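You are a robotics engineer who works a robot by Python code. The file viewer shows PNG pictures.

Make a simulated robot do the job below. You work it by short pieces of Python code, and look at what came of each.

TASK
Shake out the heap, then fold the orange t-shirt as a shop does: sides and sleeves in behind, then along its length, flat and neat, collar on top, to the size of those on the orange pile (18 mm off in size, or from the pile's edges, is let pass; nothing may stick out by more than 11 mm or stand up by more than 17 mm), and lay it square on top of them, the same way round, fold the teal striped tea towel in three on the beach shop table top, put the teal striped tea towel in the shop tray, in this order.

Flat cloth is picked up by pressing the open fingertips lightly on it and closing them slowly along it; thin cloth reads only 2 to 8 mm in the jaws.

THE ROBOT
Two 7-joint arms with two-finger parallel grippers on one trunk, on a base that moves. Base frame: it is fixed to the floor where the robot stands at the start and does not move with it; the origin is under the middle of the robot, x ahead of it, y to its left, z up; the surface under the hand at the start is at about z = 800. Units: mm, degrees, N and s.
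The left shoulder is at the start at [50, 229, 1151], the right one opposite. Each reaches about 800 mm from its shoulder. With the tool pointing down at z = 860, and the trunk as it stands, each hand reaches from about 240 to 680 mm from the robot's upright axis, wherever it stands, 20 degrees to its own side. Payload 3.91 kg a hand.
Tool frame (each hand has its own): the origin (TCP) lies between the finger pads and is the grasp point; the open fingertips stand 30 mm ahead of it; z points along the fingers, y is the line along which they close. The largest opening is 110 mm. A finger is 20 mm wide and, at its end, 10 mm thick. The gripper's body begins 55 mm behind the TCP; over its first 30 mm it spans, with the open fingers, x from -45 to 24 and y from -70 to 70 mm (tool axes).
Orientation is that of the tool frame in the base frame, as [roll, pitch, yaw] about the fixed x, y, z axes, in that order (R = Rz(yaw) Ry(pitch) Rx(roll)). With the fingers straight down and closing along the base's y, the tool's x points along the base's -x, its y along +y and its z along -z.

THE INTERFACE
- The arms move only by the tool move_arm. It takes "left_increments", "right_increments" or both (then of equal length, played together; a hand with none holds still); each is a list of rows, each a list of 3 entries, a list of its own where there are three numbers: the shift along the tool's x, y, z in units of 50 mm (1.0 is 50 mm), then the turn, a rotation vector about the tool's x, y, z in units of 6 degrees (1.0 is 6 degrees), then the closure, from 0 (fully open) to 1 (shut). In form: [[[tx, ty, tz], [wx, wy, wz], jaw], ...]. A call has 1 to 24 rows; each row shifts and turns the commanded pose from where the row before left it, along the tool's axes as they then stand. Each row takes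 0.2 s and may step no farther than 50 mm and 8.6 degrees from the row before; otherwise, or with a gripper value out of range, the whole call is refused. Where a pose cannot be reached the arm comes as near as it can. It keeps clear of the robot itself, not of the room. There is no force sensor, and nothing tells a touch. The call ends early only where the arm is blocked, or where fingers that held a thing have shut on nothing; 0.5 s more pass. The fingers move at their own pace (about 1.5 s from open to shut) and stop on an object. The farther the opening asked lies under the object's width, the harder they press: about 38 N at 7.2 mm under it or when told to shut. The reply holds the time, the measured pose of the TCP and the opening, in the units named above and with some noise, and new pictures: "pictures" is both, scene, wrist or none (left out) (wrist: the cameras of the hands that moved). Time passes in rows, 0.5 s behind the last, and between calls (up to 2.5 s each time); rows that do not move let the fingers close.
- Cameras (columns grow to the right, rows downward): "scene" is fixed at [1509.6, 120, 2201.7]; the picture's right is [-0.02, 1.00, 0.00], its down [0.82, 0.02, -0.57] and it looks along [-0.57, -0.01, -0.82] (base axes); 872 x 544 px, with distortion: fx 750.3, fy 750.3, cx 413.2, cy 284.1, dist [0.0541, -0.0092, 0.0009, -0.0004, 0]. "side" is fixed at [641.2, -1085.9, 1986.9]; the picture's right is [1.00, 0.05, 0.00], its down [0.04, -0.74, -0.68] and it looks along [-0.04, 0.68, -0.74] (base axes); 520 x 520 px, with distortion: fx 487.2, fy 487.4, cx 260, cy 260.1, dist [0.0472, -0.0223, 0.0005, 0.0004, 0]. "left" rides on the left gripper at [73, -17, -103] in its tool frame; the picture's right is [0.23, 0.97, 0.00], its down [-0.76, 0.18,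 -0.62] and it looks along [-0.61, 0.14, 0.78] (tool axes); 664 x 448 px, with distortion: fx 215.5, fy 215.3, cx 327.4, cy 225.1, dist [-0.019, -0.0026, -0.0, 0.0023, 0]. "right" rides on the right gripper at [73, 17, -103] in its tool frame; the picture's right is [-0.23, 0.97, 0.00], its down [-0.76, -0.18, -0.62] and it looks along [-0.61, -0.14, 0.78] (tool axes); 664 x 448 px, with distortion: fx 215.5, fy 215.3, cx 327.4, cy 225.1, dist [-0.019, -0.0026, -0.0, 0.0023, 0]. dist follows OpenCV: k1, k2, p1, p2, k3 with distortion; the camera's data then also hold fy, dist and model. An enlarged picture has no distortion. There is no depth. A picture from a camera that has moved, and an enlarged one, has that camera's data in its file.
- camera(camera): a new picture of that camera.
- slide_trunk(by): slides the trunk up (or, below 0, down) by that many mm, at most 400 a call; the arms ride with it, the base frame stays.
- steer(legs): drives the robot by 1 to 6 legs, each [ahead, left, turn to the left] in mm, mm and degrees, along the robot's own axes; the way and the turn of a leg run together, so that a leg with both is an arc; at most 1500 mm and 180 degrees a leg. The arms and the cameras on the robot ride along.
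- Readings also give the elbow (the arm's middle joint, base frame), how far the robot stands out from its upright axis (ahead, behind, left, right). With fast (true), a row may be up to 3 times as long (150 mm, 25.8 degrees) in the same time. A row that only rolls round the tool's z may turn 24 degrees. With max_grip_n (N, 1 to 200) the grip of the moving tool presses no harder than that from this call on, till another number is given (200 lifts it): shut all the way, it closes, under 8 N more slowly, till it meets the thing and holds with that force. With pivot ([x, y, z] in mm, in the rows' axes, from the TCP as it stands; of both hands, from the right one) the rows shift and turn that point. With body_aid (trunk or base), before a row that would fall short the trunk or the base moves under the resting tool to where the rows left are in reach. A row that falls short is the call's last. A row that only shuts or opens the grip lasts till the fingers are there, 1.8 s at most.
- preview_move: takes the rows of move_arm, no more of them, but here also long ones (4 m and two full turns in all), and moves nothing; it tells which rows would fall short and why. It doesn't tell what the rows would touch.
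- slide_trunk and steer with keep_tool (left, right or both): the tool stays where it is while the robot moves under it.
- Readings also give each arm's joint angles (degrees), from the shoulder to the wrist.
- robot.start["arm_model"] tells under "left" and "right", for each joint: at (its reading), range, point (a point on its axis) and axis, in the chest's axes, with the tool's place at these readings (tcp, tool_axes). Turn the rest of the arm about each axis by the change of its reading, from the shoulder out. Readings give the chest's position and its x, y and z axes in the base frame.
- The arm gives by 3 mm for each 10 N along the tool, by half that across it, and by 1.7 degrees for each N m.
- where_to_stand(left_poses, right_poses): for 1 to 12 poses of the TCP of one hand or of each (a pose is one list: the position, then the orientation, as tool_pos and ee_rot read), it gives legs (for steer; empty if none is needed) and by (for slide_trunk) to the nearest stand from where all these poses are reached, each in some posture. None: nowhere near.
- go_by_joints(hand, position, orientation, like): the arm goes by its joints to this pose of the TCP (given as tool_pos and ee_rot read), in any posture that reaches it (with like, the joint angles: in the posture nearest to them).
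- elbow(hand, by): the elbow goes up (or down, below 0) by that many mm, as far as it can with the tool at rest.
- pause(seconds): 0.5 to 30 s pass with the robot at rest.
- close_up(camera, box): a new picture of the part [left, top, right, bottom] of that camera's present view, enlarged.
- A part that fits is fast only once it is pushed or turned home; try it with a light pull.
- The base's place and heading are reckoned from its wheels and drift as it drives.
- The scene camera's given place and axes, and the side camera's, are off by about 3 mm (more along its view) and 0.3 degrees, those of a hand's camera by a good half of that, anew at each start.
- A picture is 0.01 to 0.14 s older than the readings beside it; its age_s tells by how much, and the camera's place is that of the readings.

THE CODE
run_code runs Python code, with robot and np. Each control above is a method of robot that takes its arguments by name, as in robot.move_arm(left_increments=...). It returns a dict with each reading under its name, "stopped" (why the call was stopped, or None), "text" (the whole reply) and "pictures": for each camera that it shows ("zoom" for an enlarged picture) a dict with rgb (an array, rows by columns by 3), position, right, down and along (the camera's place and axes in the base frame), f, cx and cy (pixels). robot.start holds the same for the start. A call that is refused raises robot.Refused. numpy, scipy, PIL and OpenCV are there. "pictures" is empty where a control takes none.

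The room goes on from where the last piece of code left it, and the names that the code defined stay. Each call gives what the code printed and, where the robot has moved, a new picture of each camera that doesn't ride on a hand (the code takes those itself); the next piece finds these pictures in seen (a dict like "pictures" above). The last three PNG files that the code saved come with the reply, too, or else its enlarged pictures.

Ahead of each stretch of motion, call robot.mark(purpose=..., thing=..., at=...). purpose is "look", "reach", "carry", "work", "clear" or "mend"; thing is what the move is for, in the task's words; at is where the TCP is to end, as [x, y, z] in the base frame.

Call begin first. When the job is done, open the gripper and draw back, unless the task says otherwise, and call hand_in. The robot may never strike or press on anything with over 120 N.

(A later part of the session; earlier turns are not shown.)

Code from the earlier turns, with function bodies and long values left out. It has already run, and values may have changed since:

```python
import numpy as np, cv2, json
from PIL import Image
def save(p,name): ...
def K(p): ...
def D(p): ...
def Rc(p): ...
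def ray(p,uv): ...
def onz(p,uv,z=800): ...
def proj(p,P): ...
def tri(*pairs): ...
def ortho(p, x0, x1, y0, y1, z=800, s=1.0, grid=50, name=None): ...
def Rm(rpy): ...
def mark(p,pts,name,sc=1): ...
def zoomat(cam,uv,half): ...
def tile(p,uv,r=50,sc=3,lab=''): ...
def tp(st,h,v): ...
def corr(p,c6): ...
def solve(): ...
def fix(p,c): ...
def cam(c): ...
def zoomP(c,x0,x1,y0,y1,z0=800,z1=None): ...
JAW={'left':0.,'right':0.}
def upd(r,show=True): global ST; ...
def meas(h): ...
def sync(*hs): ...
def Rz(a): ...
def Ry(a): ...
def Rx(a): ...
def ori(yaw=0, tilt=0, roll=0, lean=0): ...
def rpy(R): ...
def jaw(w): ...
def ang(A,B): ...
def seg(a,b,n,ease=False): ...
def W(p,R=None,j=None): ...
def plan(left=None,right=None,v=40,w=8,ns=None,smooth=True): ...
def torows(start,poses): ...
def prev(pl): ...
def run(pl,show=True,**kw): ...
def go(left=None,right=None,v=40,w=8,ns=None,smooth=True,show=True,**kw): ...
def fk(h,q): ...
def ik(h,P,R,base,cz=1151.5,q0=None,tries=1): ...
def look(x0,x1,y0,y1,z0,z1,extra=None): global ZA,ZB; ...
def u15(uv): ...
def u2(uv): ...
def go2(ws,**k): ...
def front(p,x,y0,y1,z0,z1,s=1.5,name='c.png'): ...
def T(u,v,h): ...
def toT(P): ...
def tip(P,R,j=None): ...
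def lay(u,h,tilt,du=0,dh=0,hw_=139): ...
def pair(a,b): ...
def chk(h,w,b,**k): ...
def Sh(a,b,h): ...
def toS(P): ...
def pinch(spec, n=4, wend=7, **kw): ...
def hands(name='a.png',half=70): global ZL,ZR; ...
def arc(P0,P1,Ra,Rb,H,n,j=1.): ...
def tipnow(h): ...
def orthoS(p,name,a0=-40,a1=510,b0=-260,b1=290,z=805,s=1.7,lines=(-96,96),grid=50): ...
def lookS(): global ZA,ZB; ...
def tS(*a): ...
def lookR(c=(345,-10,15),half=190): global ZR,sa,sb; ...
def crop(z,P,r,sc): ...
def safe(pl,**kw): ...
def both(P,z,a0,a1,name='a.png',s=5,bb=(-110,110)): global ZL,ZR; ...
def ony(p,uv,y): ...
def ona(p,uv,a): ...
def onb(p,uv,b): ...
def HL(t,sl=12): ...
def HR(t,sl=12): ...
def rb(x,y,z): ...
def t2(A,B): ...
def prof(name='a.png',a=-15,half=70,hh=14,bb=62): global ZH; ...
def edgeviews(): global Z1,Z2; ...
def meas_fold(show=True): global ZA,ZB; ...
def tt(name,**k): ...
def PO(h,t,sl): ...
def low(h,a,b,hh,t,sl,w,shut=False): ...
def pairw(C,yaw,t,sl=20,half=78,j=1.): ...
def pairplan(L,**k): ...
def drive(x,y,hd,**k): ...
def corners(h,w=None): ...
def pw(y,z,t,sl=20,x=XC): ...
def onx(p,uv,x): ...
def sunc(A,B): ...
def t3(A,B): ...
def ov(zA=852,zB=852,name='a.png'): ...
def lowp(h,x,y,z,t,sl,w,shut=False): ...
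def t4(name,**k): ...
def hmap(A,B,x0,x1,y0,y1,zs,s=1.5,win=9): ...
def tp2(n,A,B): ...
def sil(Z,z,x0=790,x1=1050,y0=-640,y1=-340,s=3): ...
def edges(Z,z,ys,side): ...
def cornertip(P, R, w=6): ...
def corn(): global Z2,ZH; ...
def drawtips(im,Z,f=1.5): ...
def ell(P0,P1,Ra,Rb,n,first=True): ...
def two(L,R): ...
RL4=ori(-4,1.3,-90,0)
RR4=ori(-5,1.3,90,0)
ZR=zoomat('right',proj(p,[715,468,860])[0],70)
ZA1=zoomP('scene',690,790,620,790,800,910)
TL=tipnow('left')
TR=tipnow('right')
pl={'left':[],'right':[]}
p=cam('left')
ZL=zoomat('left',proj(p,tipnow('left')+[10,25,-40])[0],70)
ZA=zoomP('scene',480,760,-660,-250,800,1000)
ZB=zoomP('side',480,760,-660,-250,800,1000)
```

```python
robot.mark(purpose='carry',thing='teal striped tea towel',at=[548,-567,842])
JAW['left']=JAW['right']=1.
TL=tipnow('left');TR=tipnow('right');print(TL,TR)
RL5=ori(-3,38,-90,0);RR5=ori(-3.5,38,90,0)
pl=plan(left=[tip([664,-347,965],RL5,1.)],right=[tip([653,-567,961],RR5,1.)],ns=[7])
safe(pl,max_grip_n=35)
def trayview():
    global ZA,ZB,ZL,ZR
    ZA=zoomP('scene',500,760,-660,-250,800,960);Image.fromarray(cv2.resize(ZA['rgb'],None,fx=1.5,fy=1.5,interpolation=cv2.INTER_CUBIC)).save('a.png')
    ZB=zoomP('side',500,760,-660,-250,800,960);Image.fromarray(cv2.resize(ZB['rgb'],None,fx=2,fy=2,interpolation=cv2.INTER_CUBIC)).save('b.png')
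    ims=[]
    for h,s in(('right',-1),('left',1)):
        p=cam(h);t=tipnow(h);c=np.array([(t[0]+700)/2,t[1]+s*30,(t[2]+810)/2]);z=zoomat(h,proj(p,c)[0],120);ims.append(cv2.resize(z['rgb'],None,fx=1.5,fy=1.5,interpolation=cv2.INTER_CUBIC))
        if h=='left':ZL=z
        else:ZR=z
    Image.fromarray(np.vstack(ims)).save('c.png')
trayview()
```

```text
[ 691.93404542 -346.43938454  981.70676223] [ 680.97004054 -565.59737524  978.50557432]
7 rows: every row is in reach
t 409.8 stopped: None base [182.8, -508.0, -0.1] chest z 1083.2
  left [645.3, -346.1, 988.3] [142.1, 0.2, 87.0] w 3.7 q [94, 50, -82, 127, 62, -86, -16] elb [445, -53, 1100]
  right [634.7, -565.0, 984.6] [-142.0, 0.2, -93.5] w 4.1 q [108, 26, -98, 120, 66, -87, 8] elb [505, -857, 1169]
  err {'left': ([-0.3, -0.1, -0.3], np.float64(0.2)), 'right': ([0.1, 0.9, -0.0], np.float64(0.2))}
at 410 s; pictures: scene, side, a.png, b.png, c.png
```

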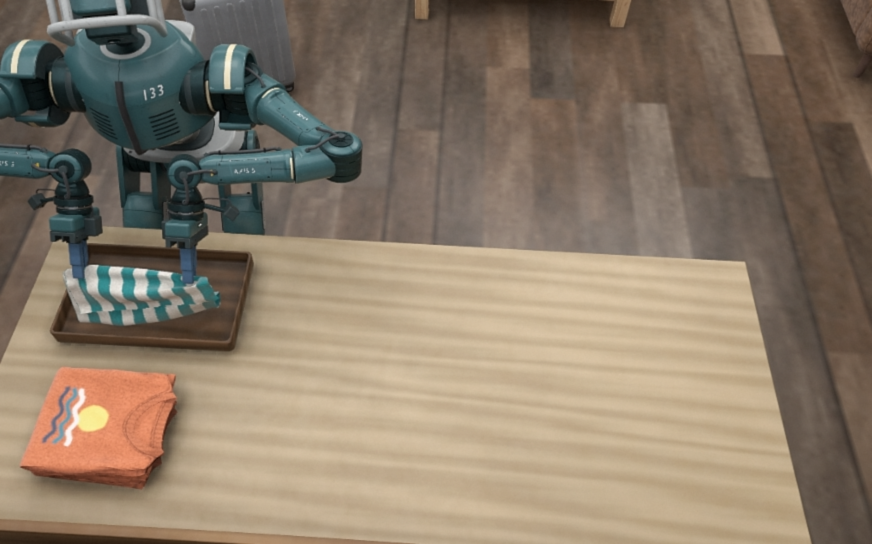

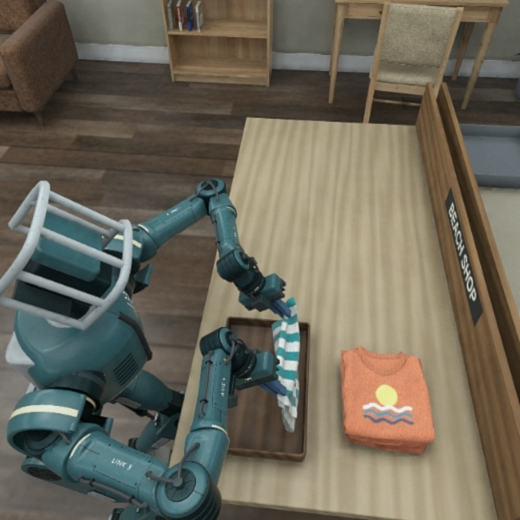

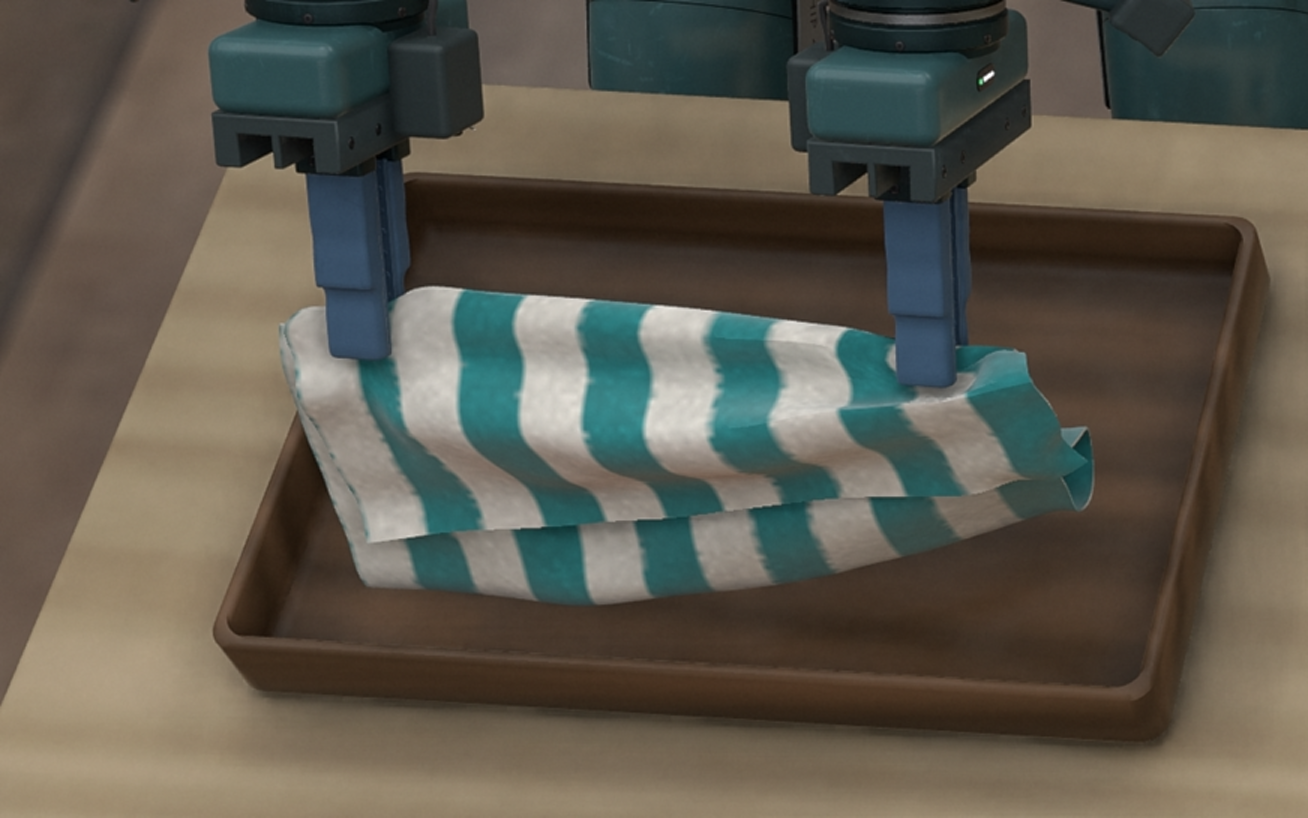

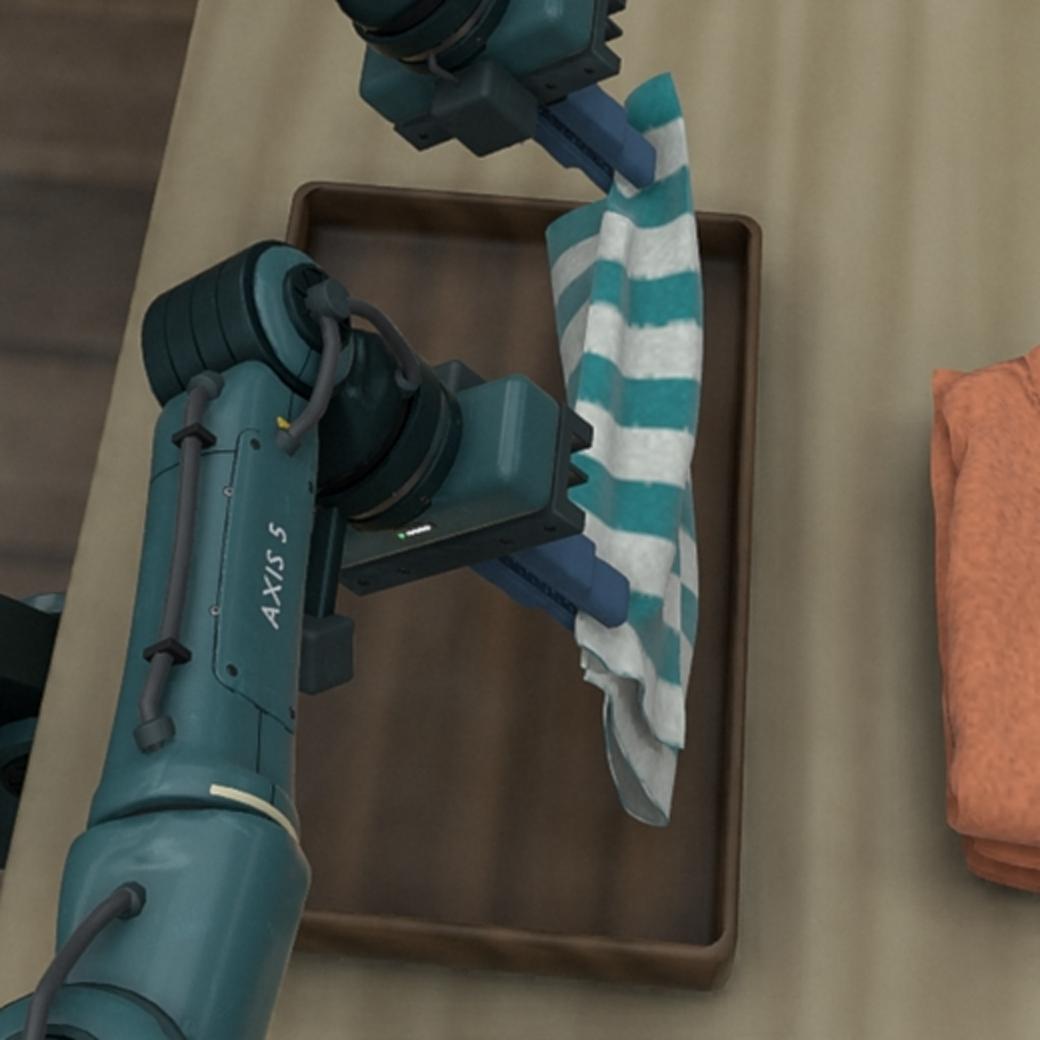

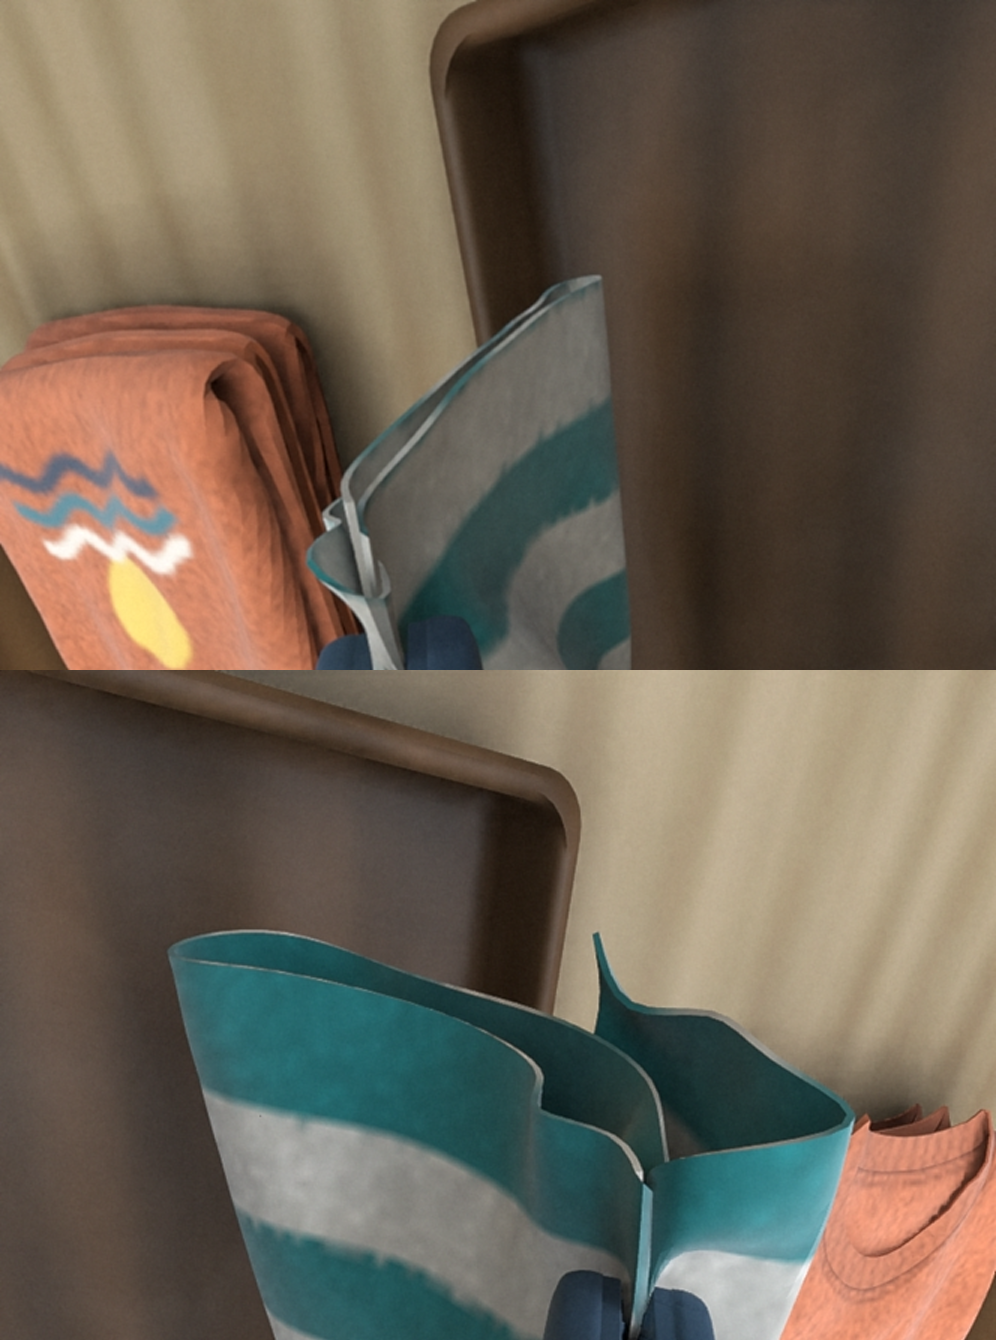

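```python
print('right end',tri((ZA,u15([367,585])),(ZB,u2([662,825]))))
print('left end',tri((ZA,u15([1088,429])),(ZB,u2([548,228]))))
print('left end by hand cam',tri((ZL,u15([170,948-672])),(ZB,u2([548,228]))))
print('mid',[onz(ZA,u15([600,603]),z).round().tolist() for z in(825,835,845)])
print('hem2 right',tri((ZA,u15([367,542])),(ZB,u2([684,748]))))
print(tipnow('left'),tipnow('right'))
for t in(38,30,25):
    R1=ori(-3,t,-90);R2=ori(-3,t,90)
    print(t,ik('left',tip([566,-347,818],R1)[0],R1,(182.8,-508,-.1),1083),ik('right',tip([560,-567,816],R2)[0],R2,(182.8,-508,-.1),1083))
```

```text
right end (array([ 688.9, -592.3,  839.7]), [1.0, 1.0])
left end (array([ 627.9, -306.1,  870.6]), [0.5, 0.5])
left end by hand cam (array([ 623.7, -309.3,  873.4]), [4.0, 4.0])
mid [[687.0, -504.0, 825.0], [693.0, -500.0, 835.0], [699.0, -495.0, 845.0]]
hem2 right (array([ 695.4, -576. ,  881.8]), [0.2, 0.2])
[ 664. -347.  965.] [ 653. -567.  961.]
38 (0.6, [65, 54, -90, 144, 27, -88, -2], [414.0, -40.0, 1000.0]) (0.0, [95, 18, -116, 134, 44, -90, 36], [532.0, -818.0, 1100.0])
30 (0.0, [76, 53, -95, 141, 42, -85, -2], [428.0, -43.0, 1032.0]) (0.0, [95, 22, -111, 131, 53, -86, 28], [526.0, -837.0, 1099.0])
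25 (0.0, [80, 53, -95, 138, 51, -83, -4], [434.0, -45.0, 1045.0]) (0.0, [94, 24, -108, 129, 58, -83, 23], [523.0, -846.0, 1098.0])
at 410 s; pictures: none, as the robot has not moved
```

```python
def pw(C,psi,zL,zR,t,d=220.,j=1.):
    half=np.sqrt(d*d-(zL-zR-2)**2)/2;v=Rz(psi)@np.array([0,1.,0]);C=np.array([C[0],C[1],0.])
    return tip(C+half*v+[0,0,zL],ori(psi,t,-90),j),tip(C-half*v+[0,0,zR],ori(psi,t,90),j)
def pwl(Ls,**k):
    w=[pw(*x,**k) for x in Ls];return {'left':[a for a,b in w],'right':[b for a,b in w]}
pl=pwl([((665,-457),-4,968,968,37),((679,-456),-6,970,974,35),((696,-455),-9,970,976,32),((713,-454),-12,968,976,29),((727,-453),-15,963,974,27),((736,-452),-16.5,953,969,25),((740,-452),-17,940,961,25),((741,-452),-17,927,953,25),((741,-452),-17,917,948,25)])
safe(pl,max_grip_n=35)
def trayview(x0=500,x1=760,z1=960,xc=700):
    global ZA,ZB,ZL,ZR
    ZA=zoomP('scene',x0,x1,-660,-250,800,z1);Image.fromarray(cv2.resize(ZA['rgb'],None,fx=1.5,fy=1.5,interpolation=cv2.INTER_CUBIC)).save('a.png')
    ZB=zoomP('side',x0,x1,-660,-250,800,z1);Image.fromarray(cv2.resize(ZB['rgb'],None,fx=2,fy=2,interpolation=cv2.INTER_CUBIC)).save('b.png')
    ims=[]
    for h,s in(('right',-1),('left',1)):
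        p=cam(h);t=tipnow(h);c=np.array([(t[0]+xc)/2,t[1]+s*30,(t[2]+810)/2]);z=zoomat(h,proj(p,c)[0],120);ims.append(cv2.resize(z['rgb'],None,fx=1.5,fy=1.5,interpolation=cv2.INTER_CUBIC))
        if h=='left':ZL=z
        else:ZR=z
    Image.fromarray(np.vstack(ims)).save('c.png')
trayview(620,860,960,750)
```

```text
9 rows: every row is in reach
t 412.8 stopped: None base [182.8, -508.0, -0.1] chest z 1083.2
  left [759.3, -344.5, 944.1] [154.7, 0.1, 73.3] w 3.7 q [90, 40, -84, 92, 75, -76, -53] elb [484, -96, 1084]
  right [695.9, -552.2, 974.7] [-154.9, -0.2, -106.8] w 4.1 q [104, 18, -96, 94, 78, -89, 3] elb [525, -814, 1153]
  err {'left': ([-1.4, -0.2, -0.1], np.float64(0.4)), 'right': ([-1.2, 0.1, -0.5], np.float64(0.3))}
at 413 s; pictures: scene, side, a.png, b.png, c.png
```

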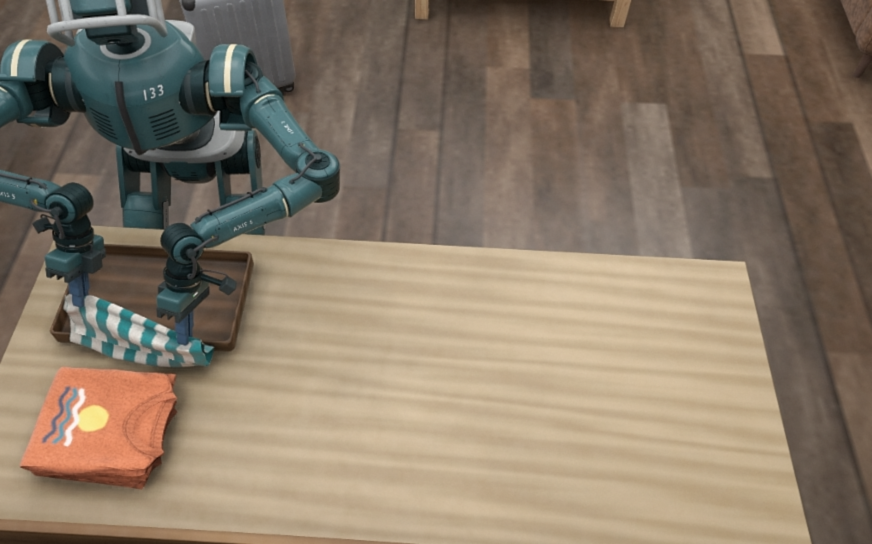

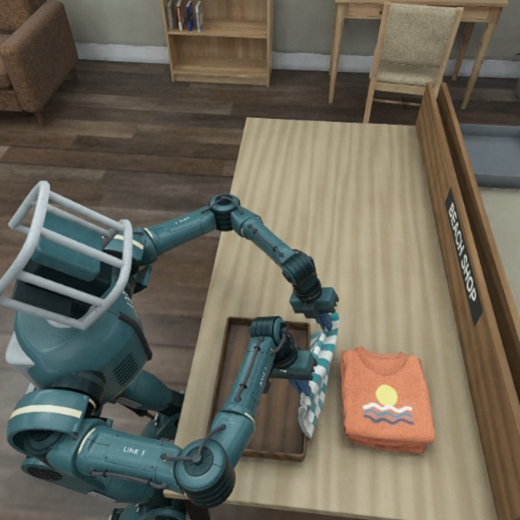

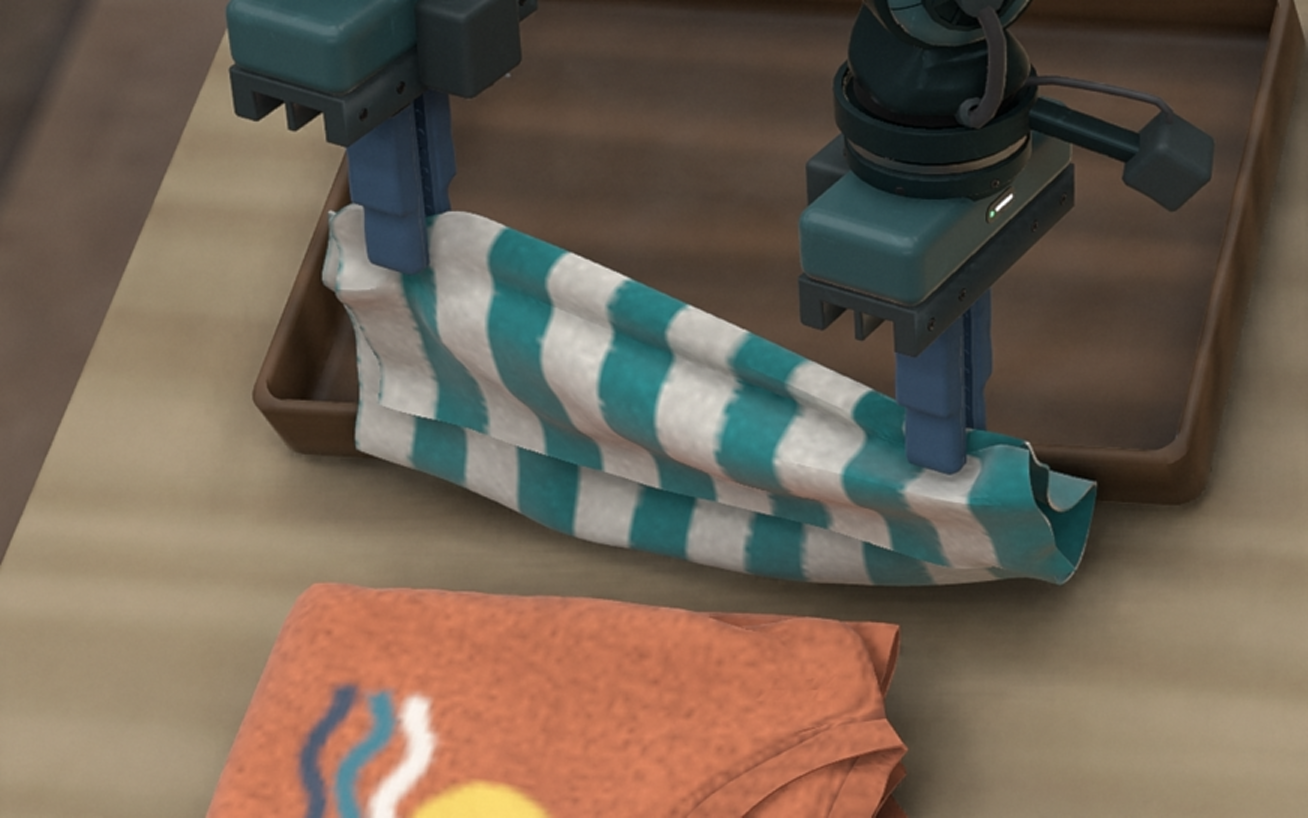

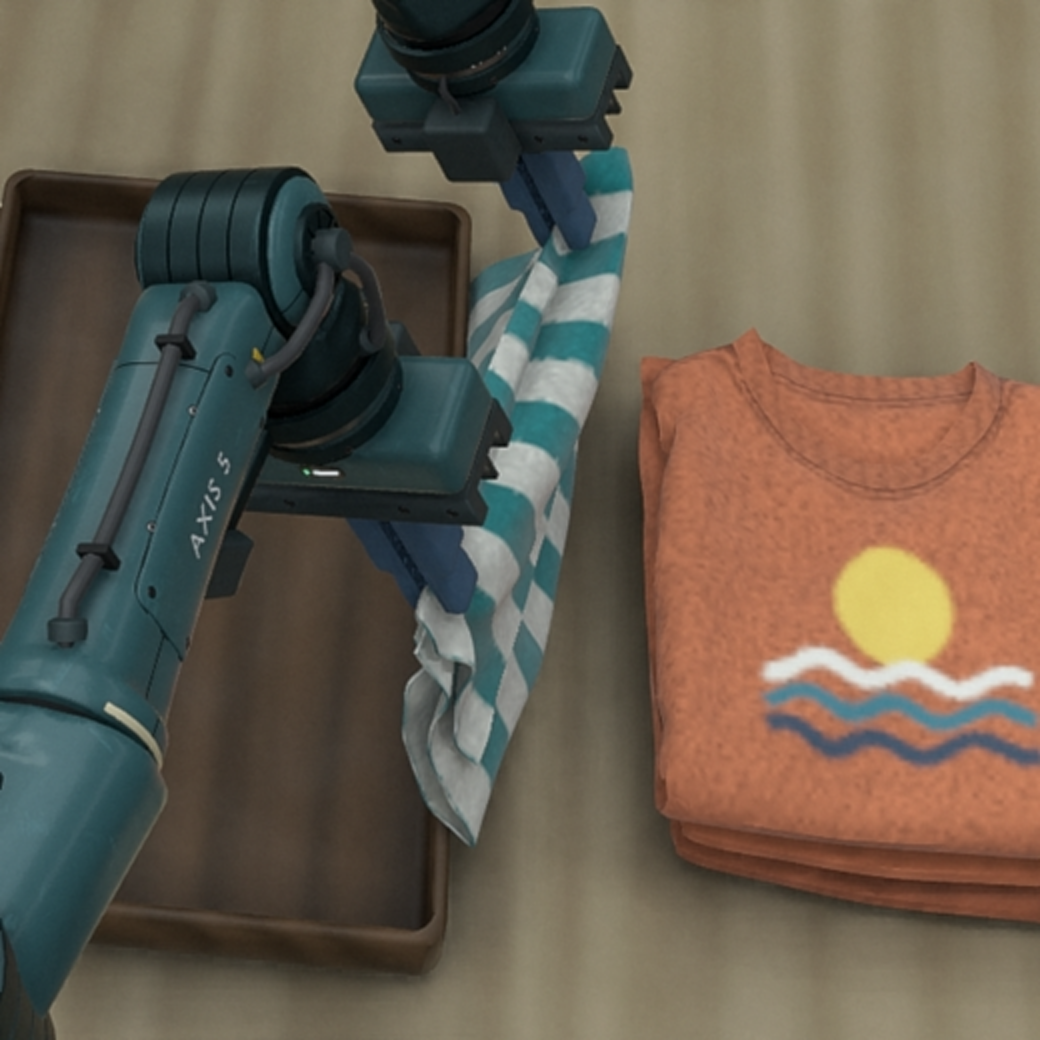

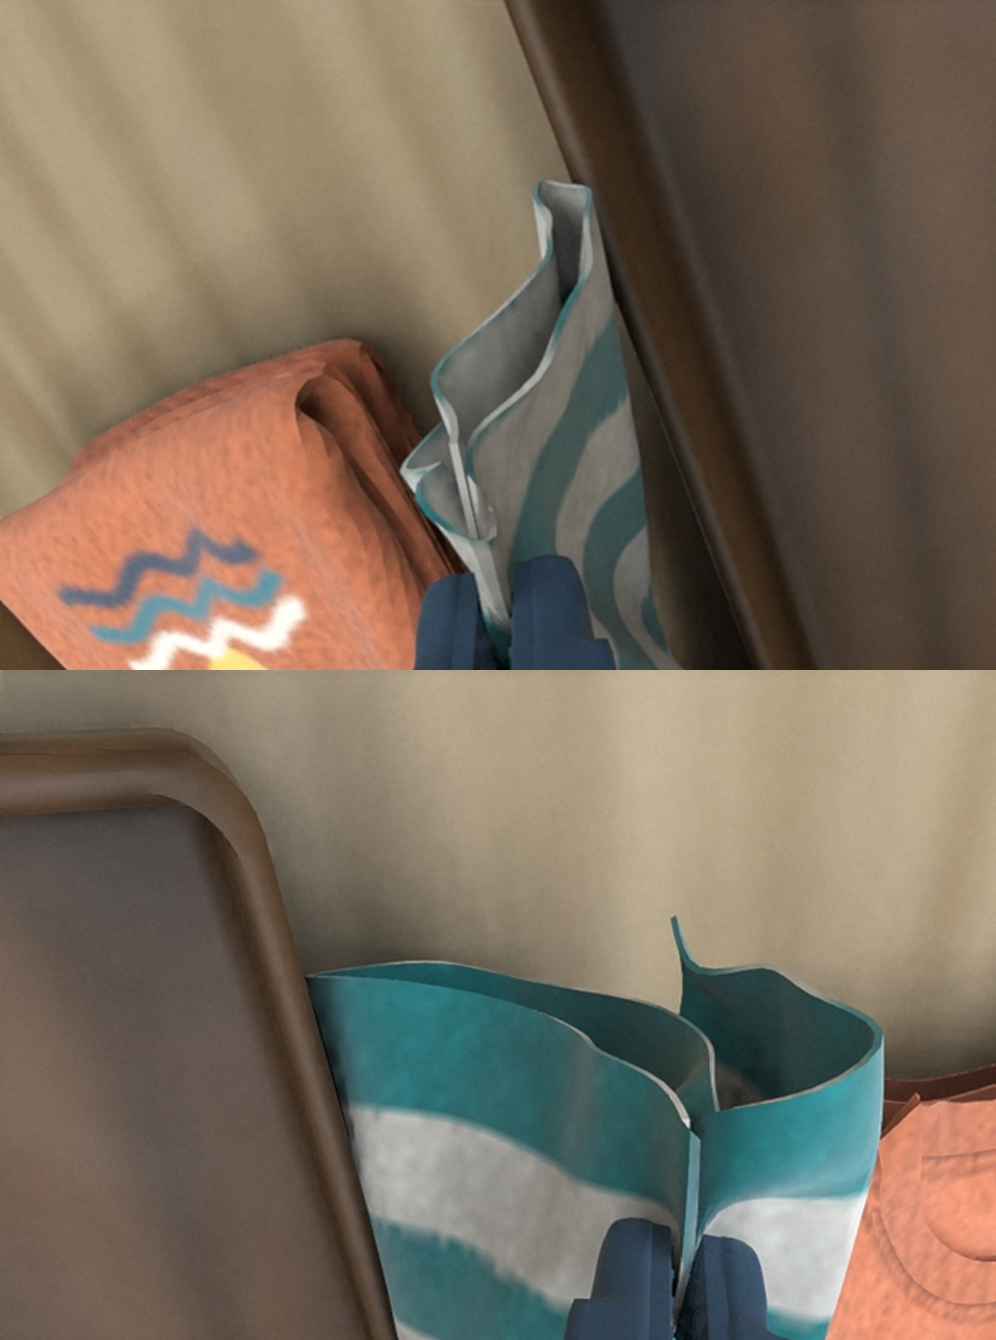

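```python
pl=pwl([((736,-452),-16.5,911,943,25),((726,-452.5),-15.5,904,934,25),((712,-453),-13.5,898,923,25),((696,-454),-11.5,892,911,26),((678,-455),-9.5,885,898,27),((659,-456),-7.5,878,885,28),((640,-457),-6,871,872,28)])
safe(pl,max_grip_n=35)
trayview(520,780,920,740)
```

```text
7 rows: every row is in reach
t 414.8 stopped: None base [182.8, -508.0, -0.1] chest z 1083.8
  left [636.7, -345.9, 897.4] [151.9, 0.1, 84.0] w 3.7 q [85, 50, -88, 124, 60, -80, -20] elb [446, -53, 1066]
  right [613.2, -565.3, 898.7] [-152.0, 0.1, -96.1] w 4.1 q [99, 25, -102, 119, 65, -84, 13] elb [518, -851, 1125]
  err {'left': ([-0.8, 0.2, -0.1], np.float64(0.1)), 'right': ([-1.3, -0.4, 0.2], np.float64(0.1))}
at 415 s; pictures: scene, side, a.png, b.png, c.png
```

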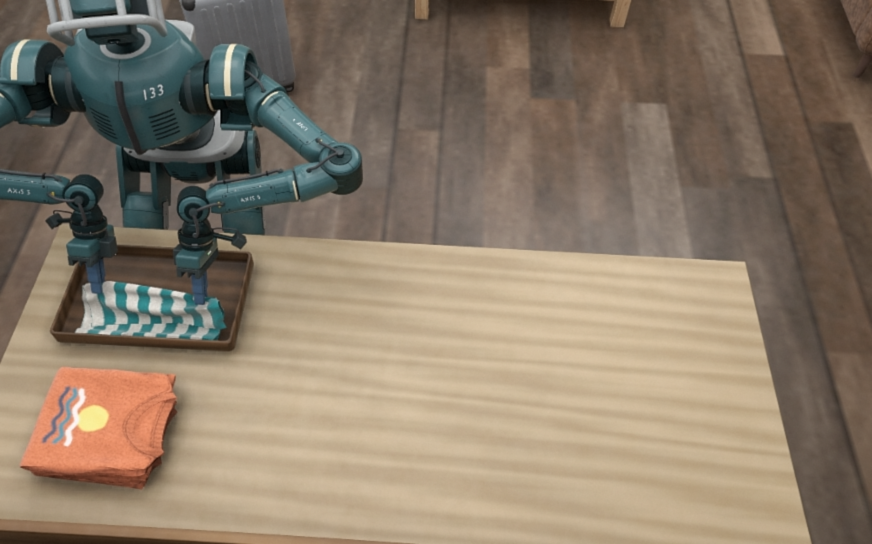

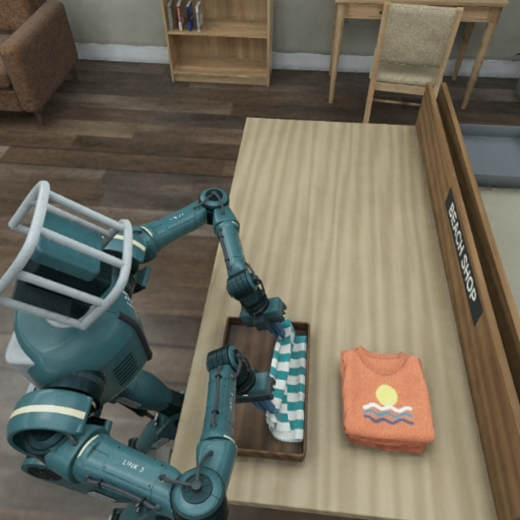

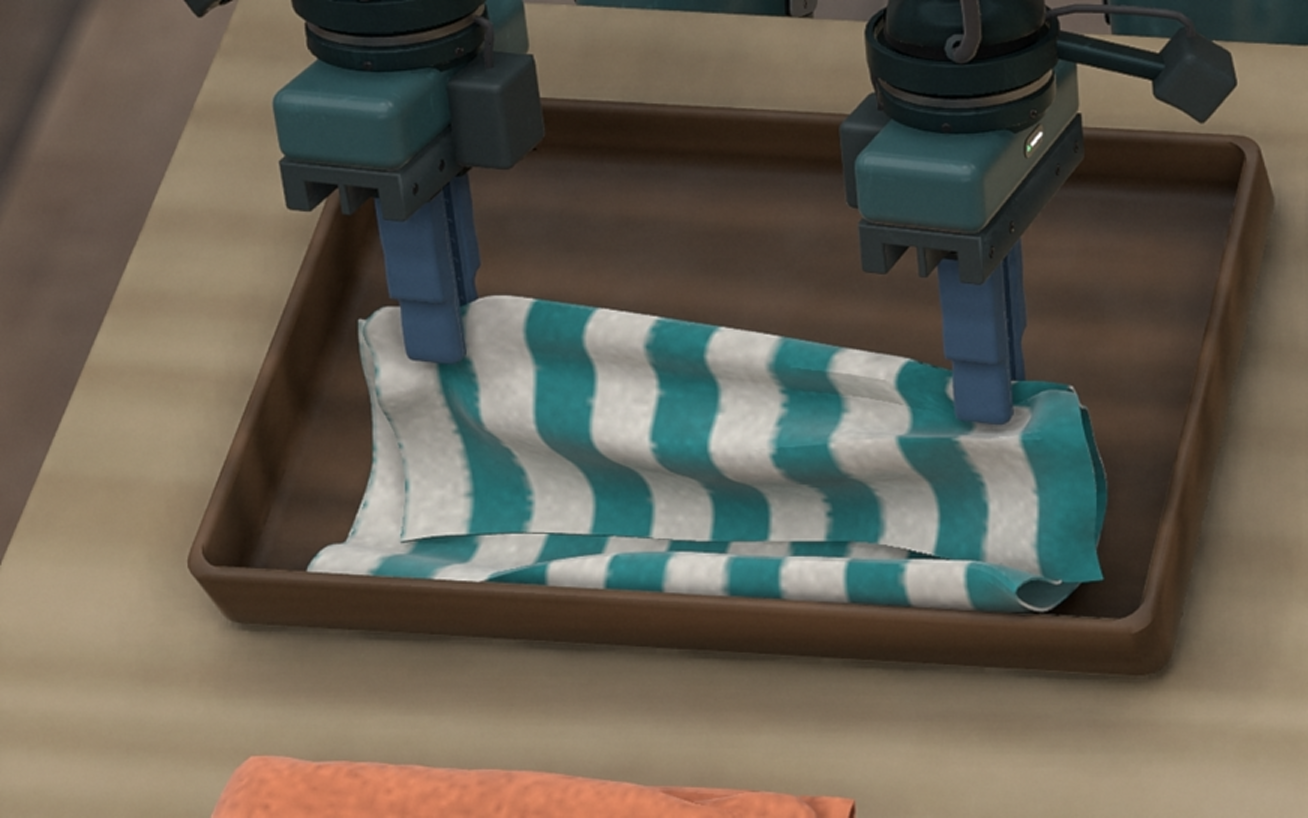

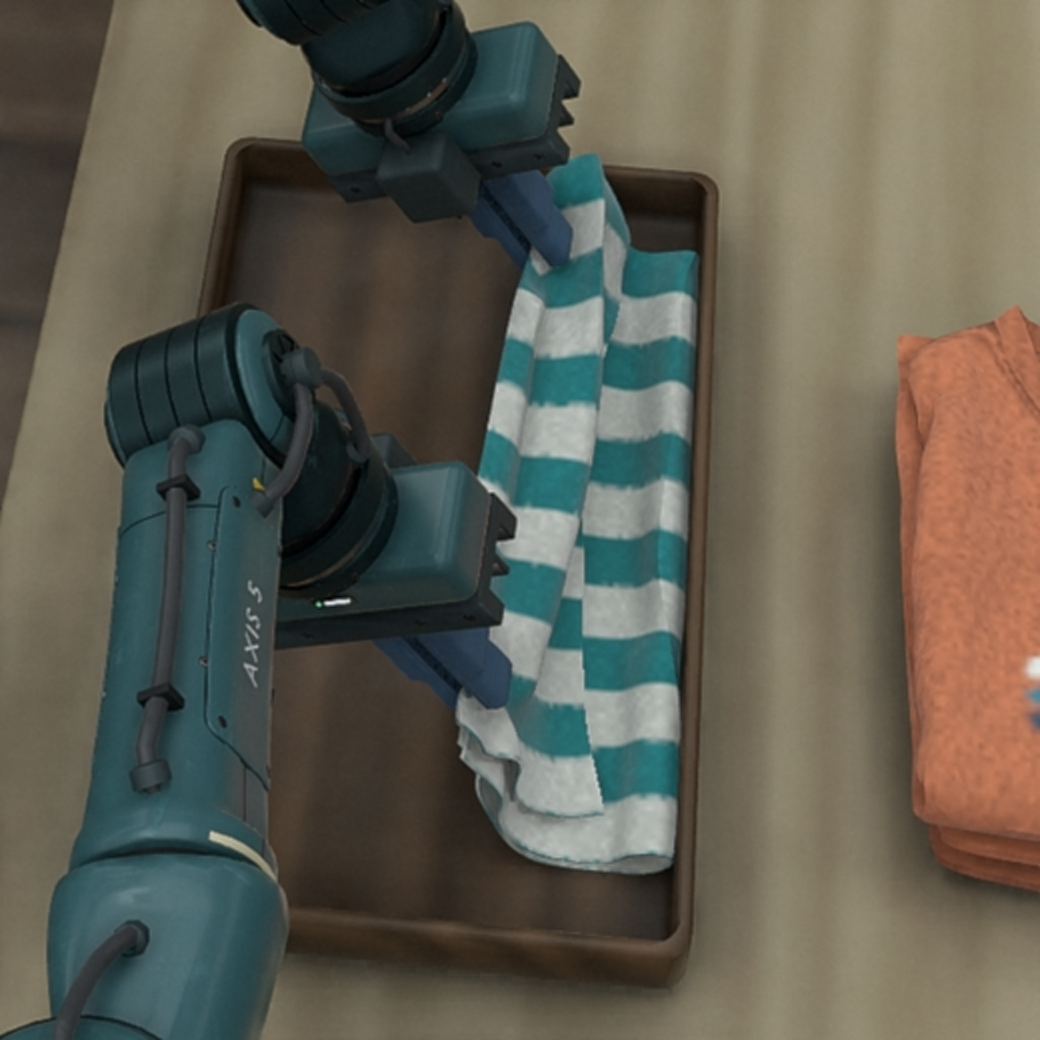

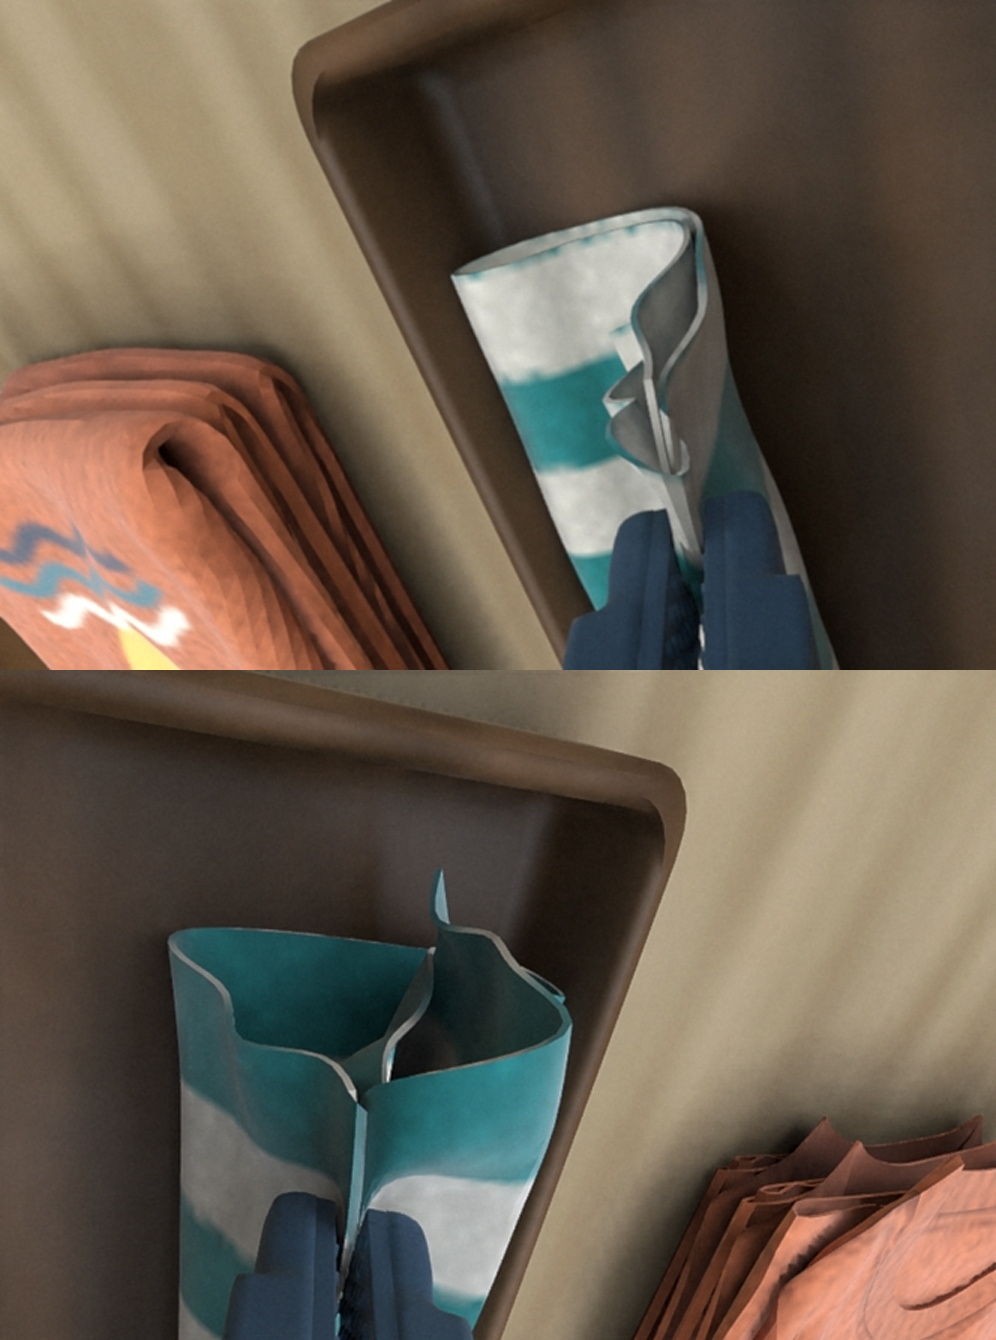

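```python
pl=pwl([((627,-457),-5.6,866,867,28),((612,-457.5),-5.3,859,859,27),((598,-458),-5,851,850,26),((586,-458),-5,842,841,25),((577,-458),-5,834,832,25),((570,-458),-5,828,826,25)])
safe(pl,max_grip_n=35)
trayview(490,740,880,690)
```

```text
6 rows: every row is in reach
t 417.6 stopped: None base [182.8, -508.0, -0.1] chest z 1080.7
  left [566.3, -347.8, 855.4] [155.1, 0.3, 84.9] w 3.4 q [81, 53, -93, 136, 54, -82, -9] elb [434, -44, 1047]
  right [546.9, -566.2, 852.6] [-155.1, -0.1, -95.0] w 4.1 q [95, 24, -106, 129, 61, -86, 24] elb [523, -845, 1100]
  err {'left': ([-0.7, -0.5, 0.2], np.float64(0.3)), 'right': ([-0.9, 0.3, -0.6], np.float64(0.1))}
at 418 s; pictures: scene, side, a.png, b.png, c.png
```

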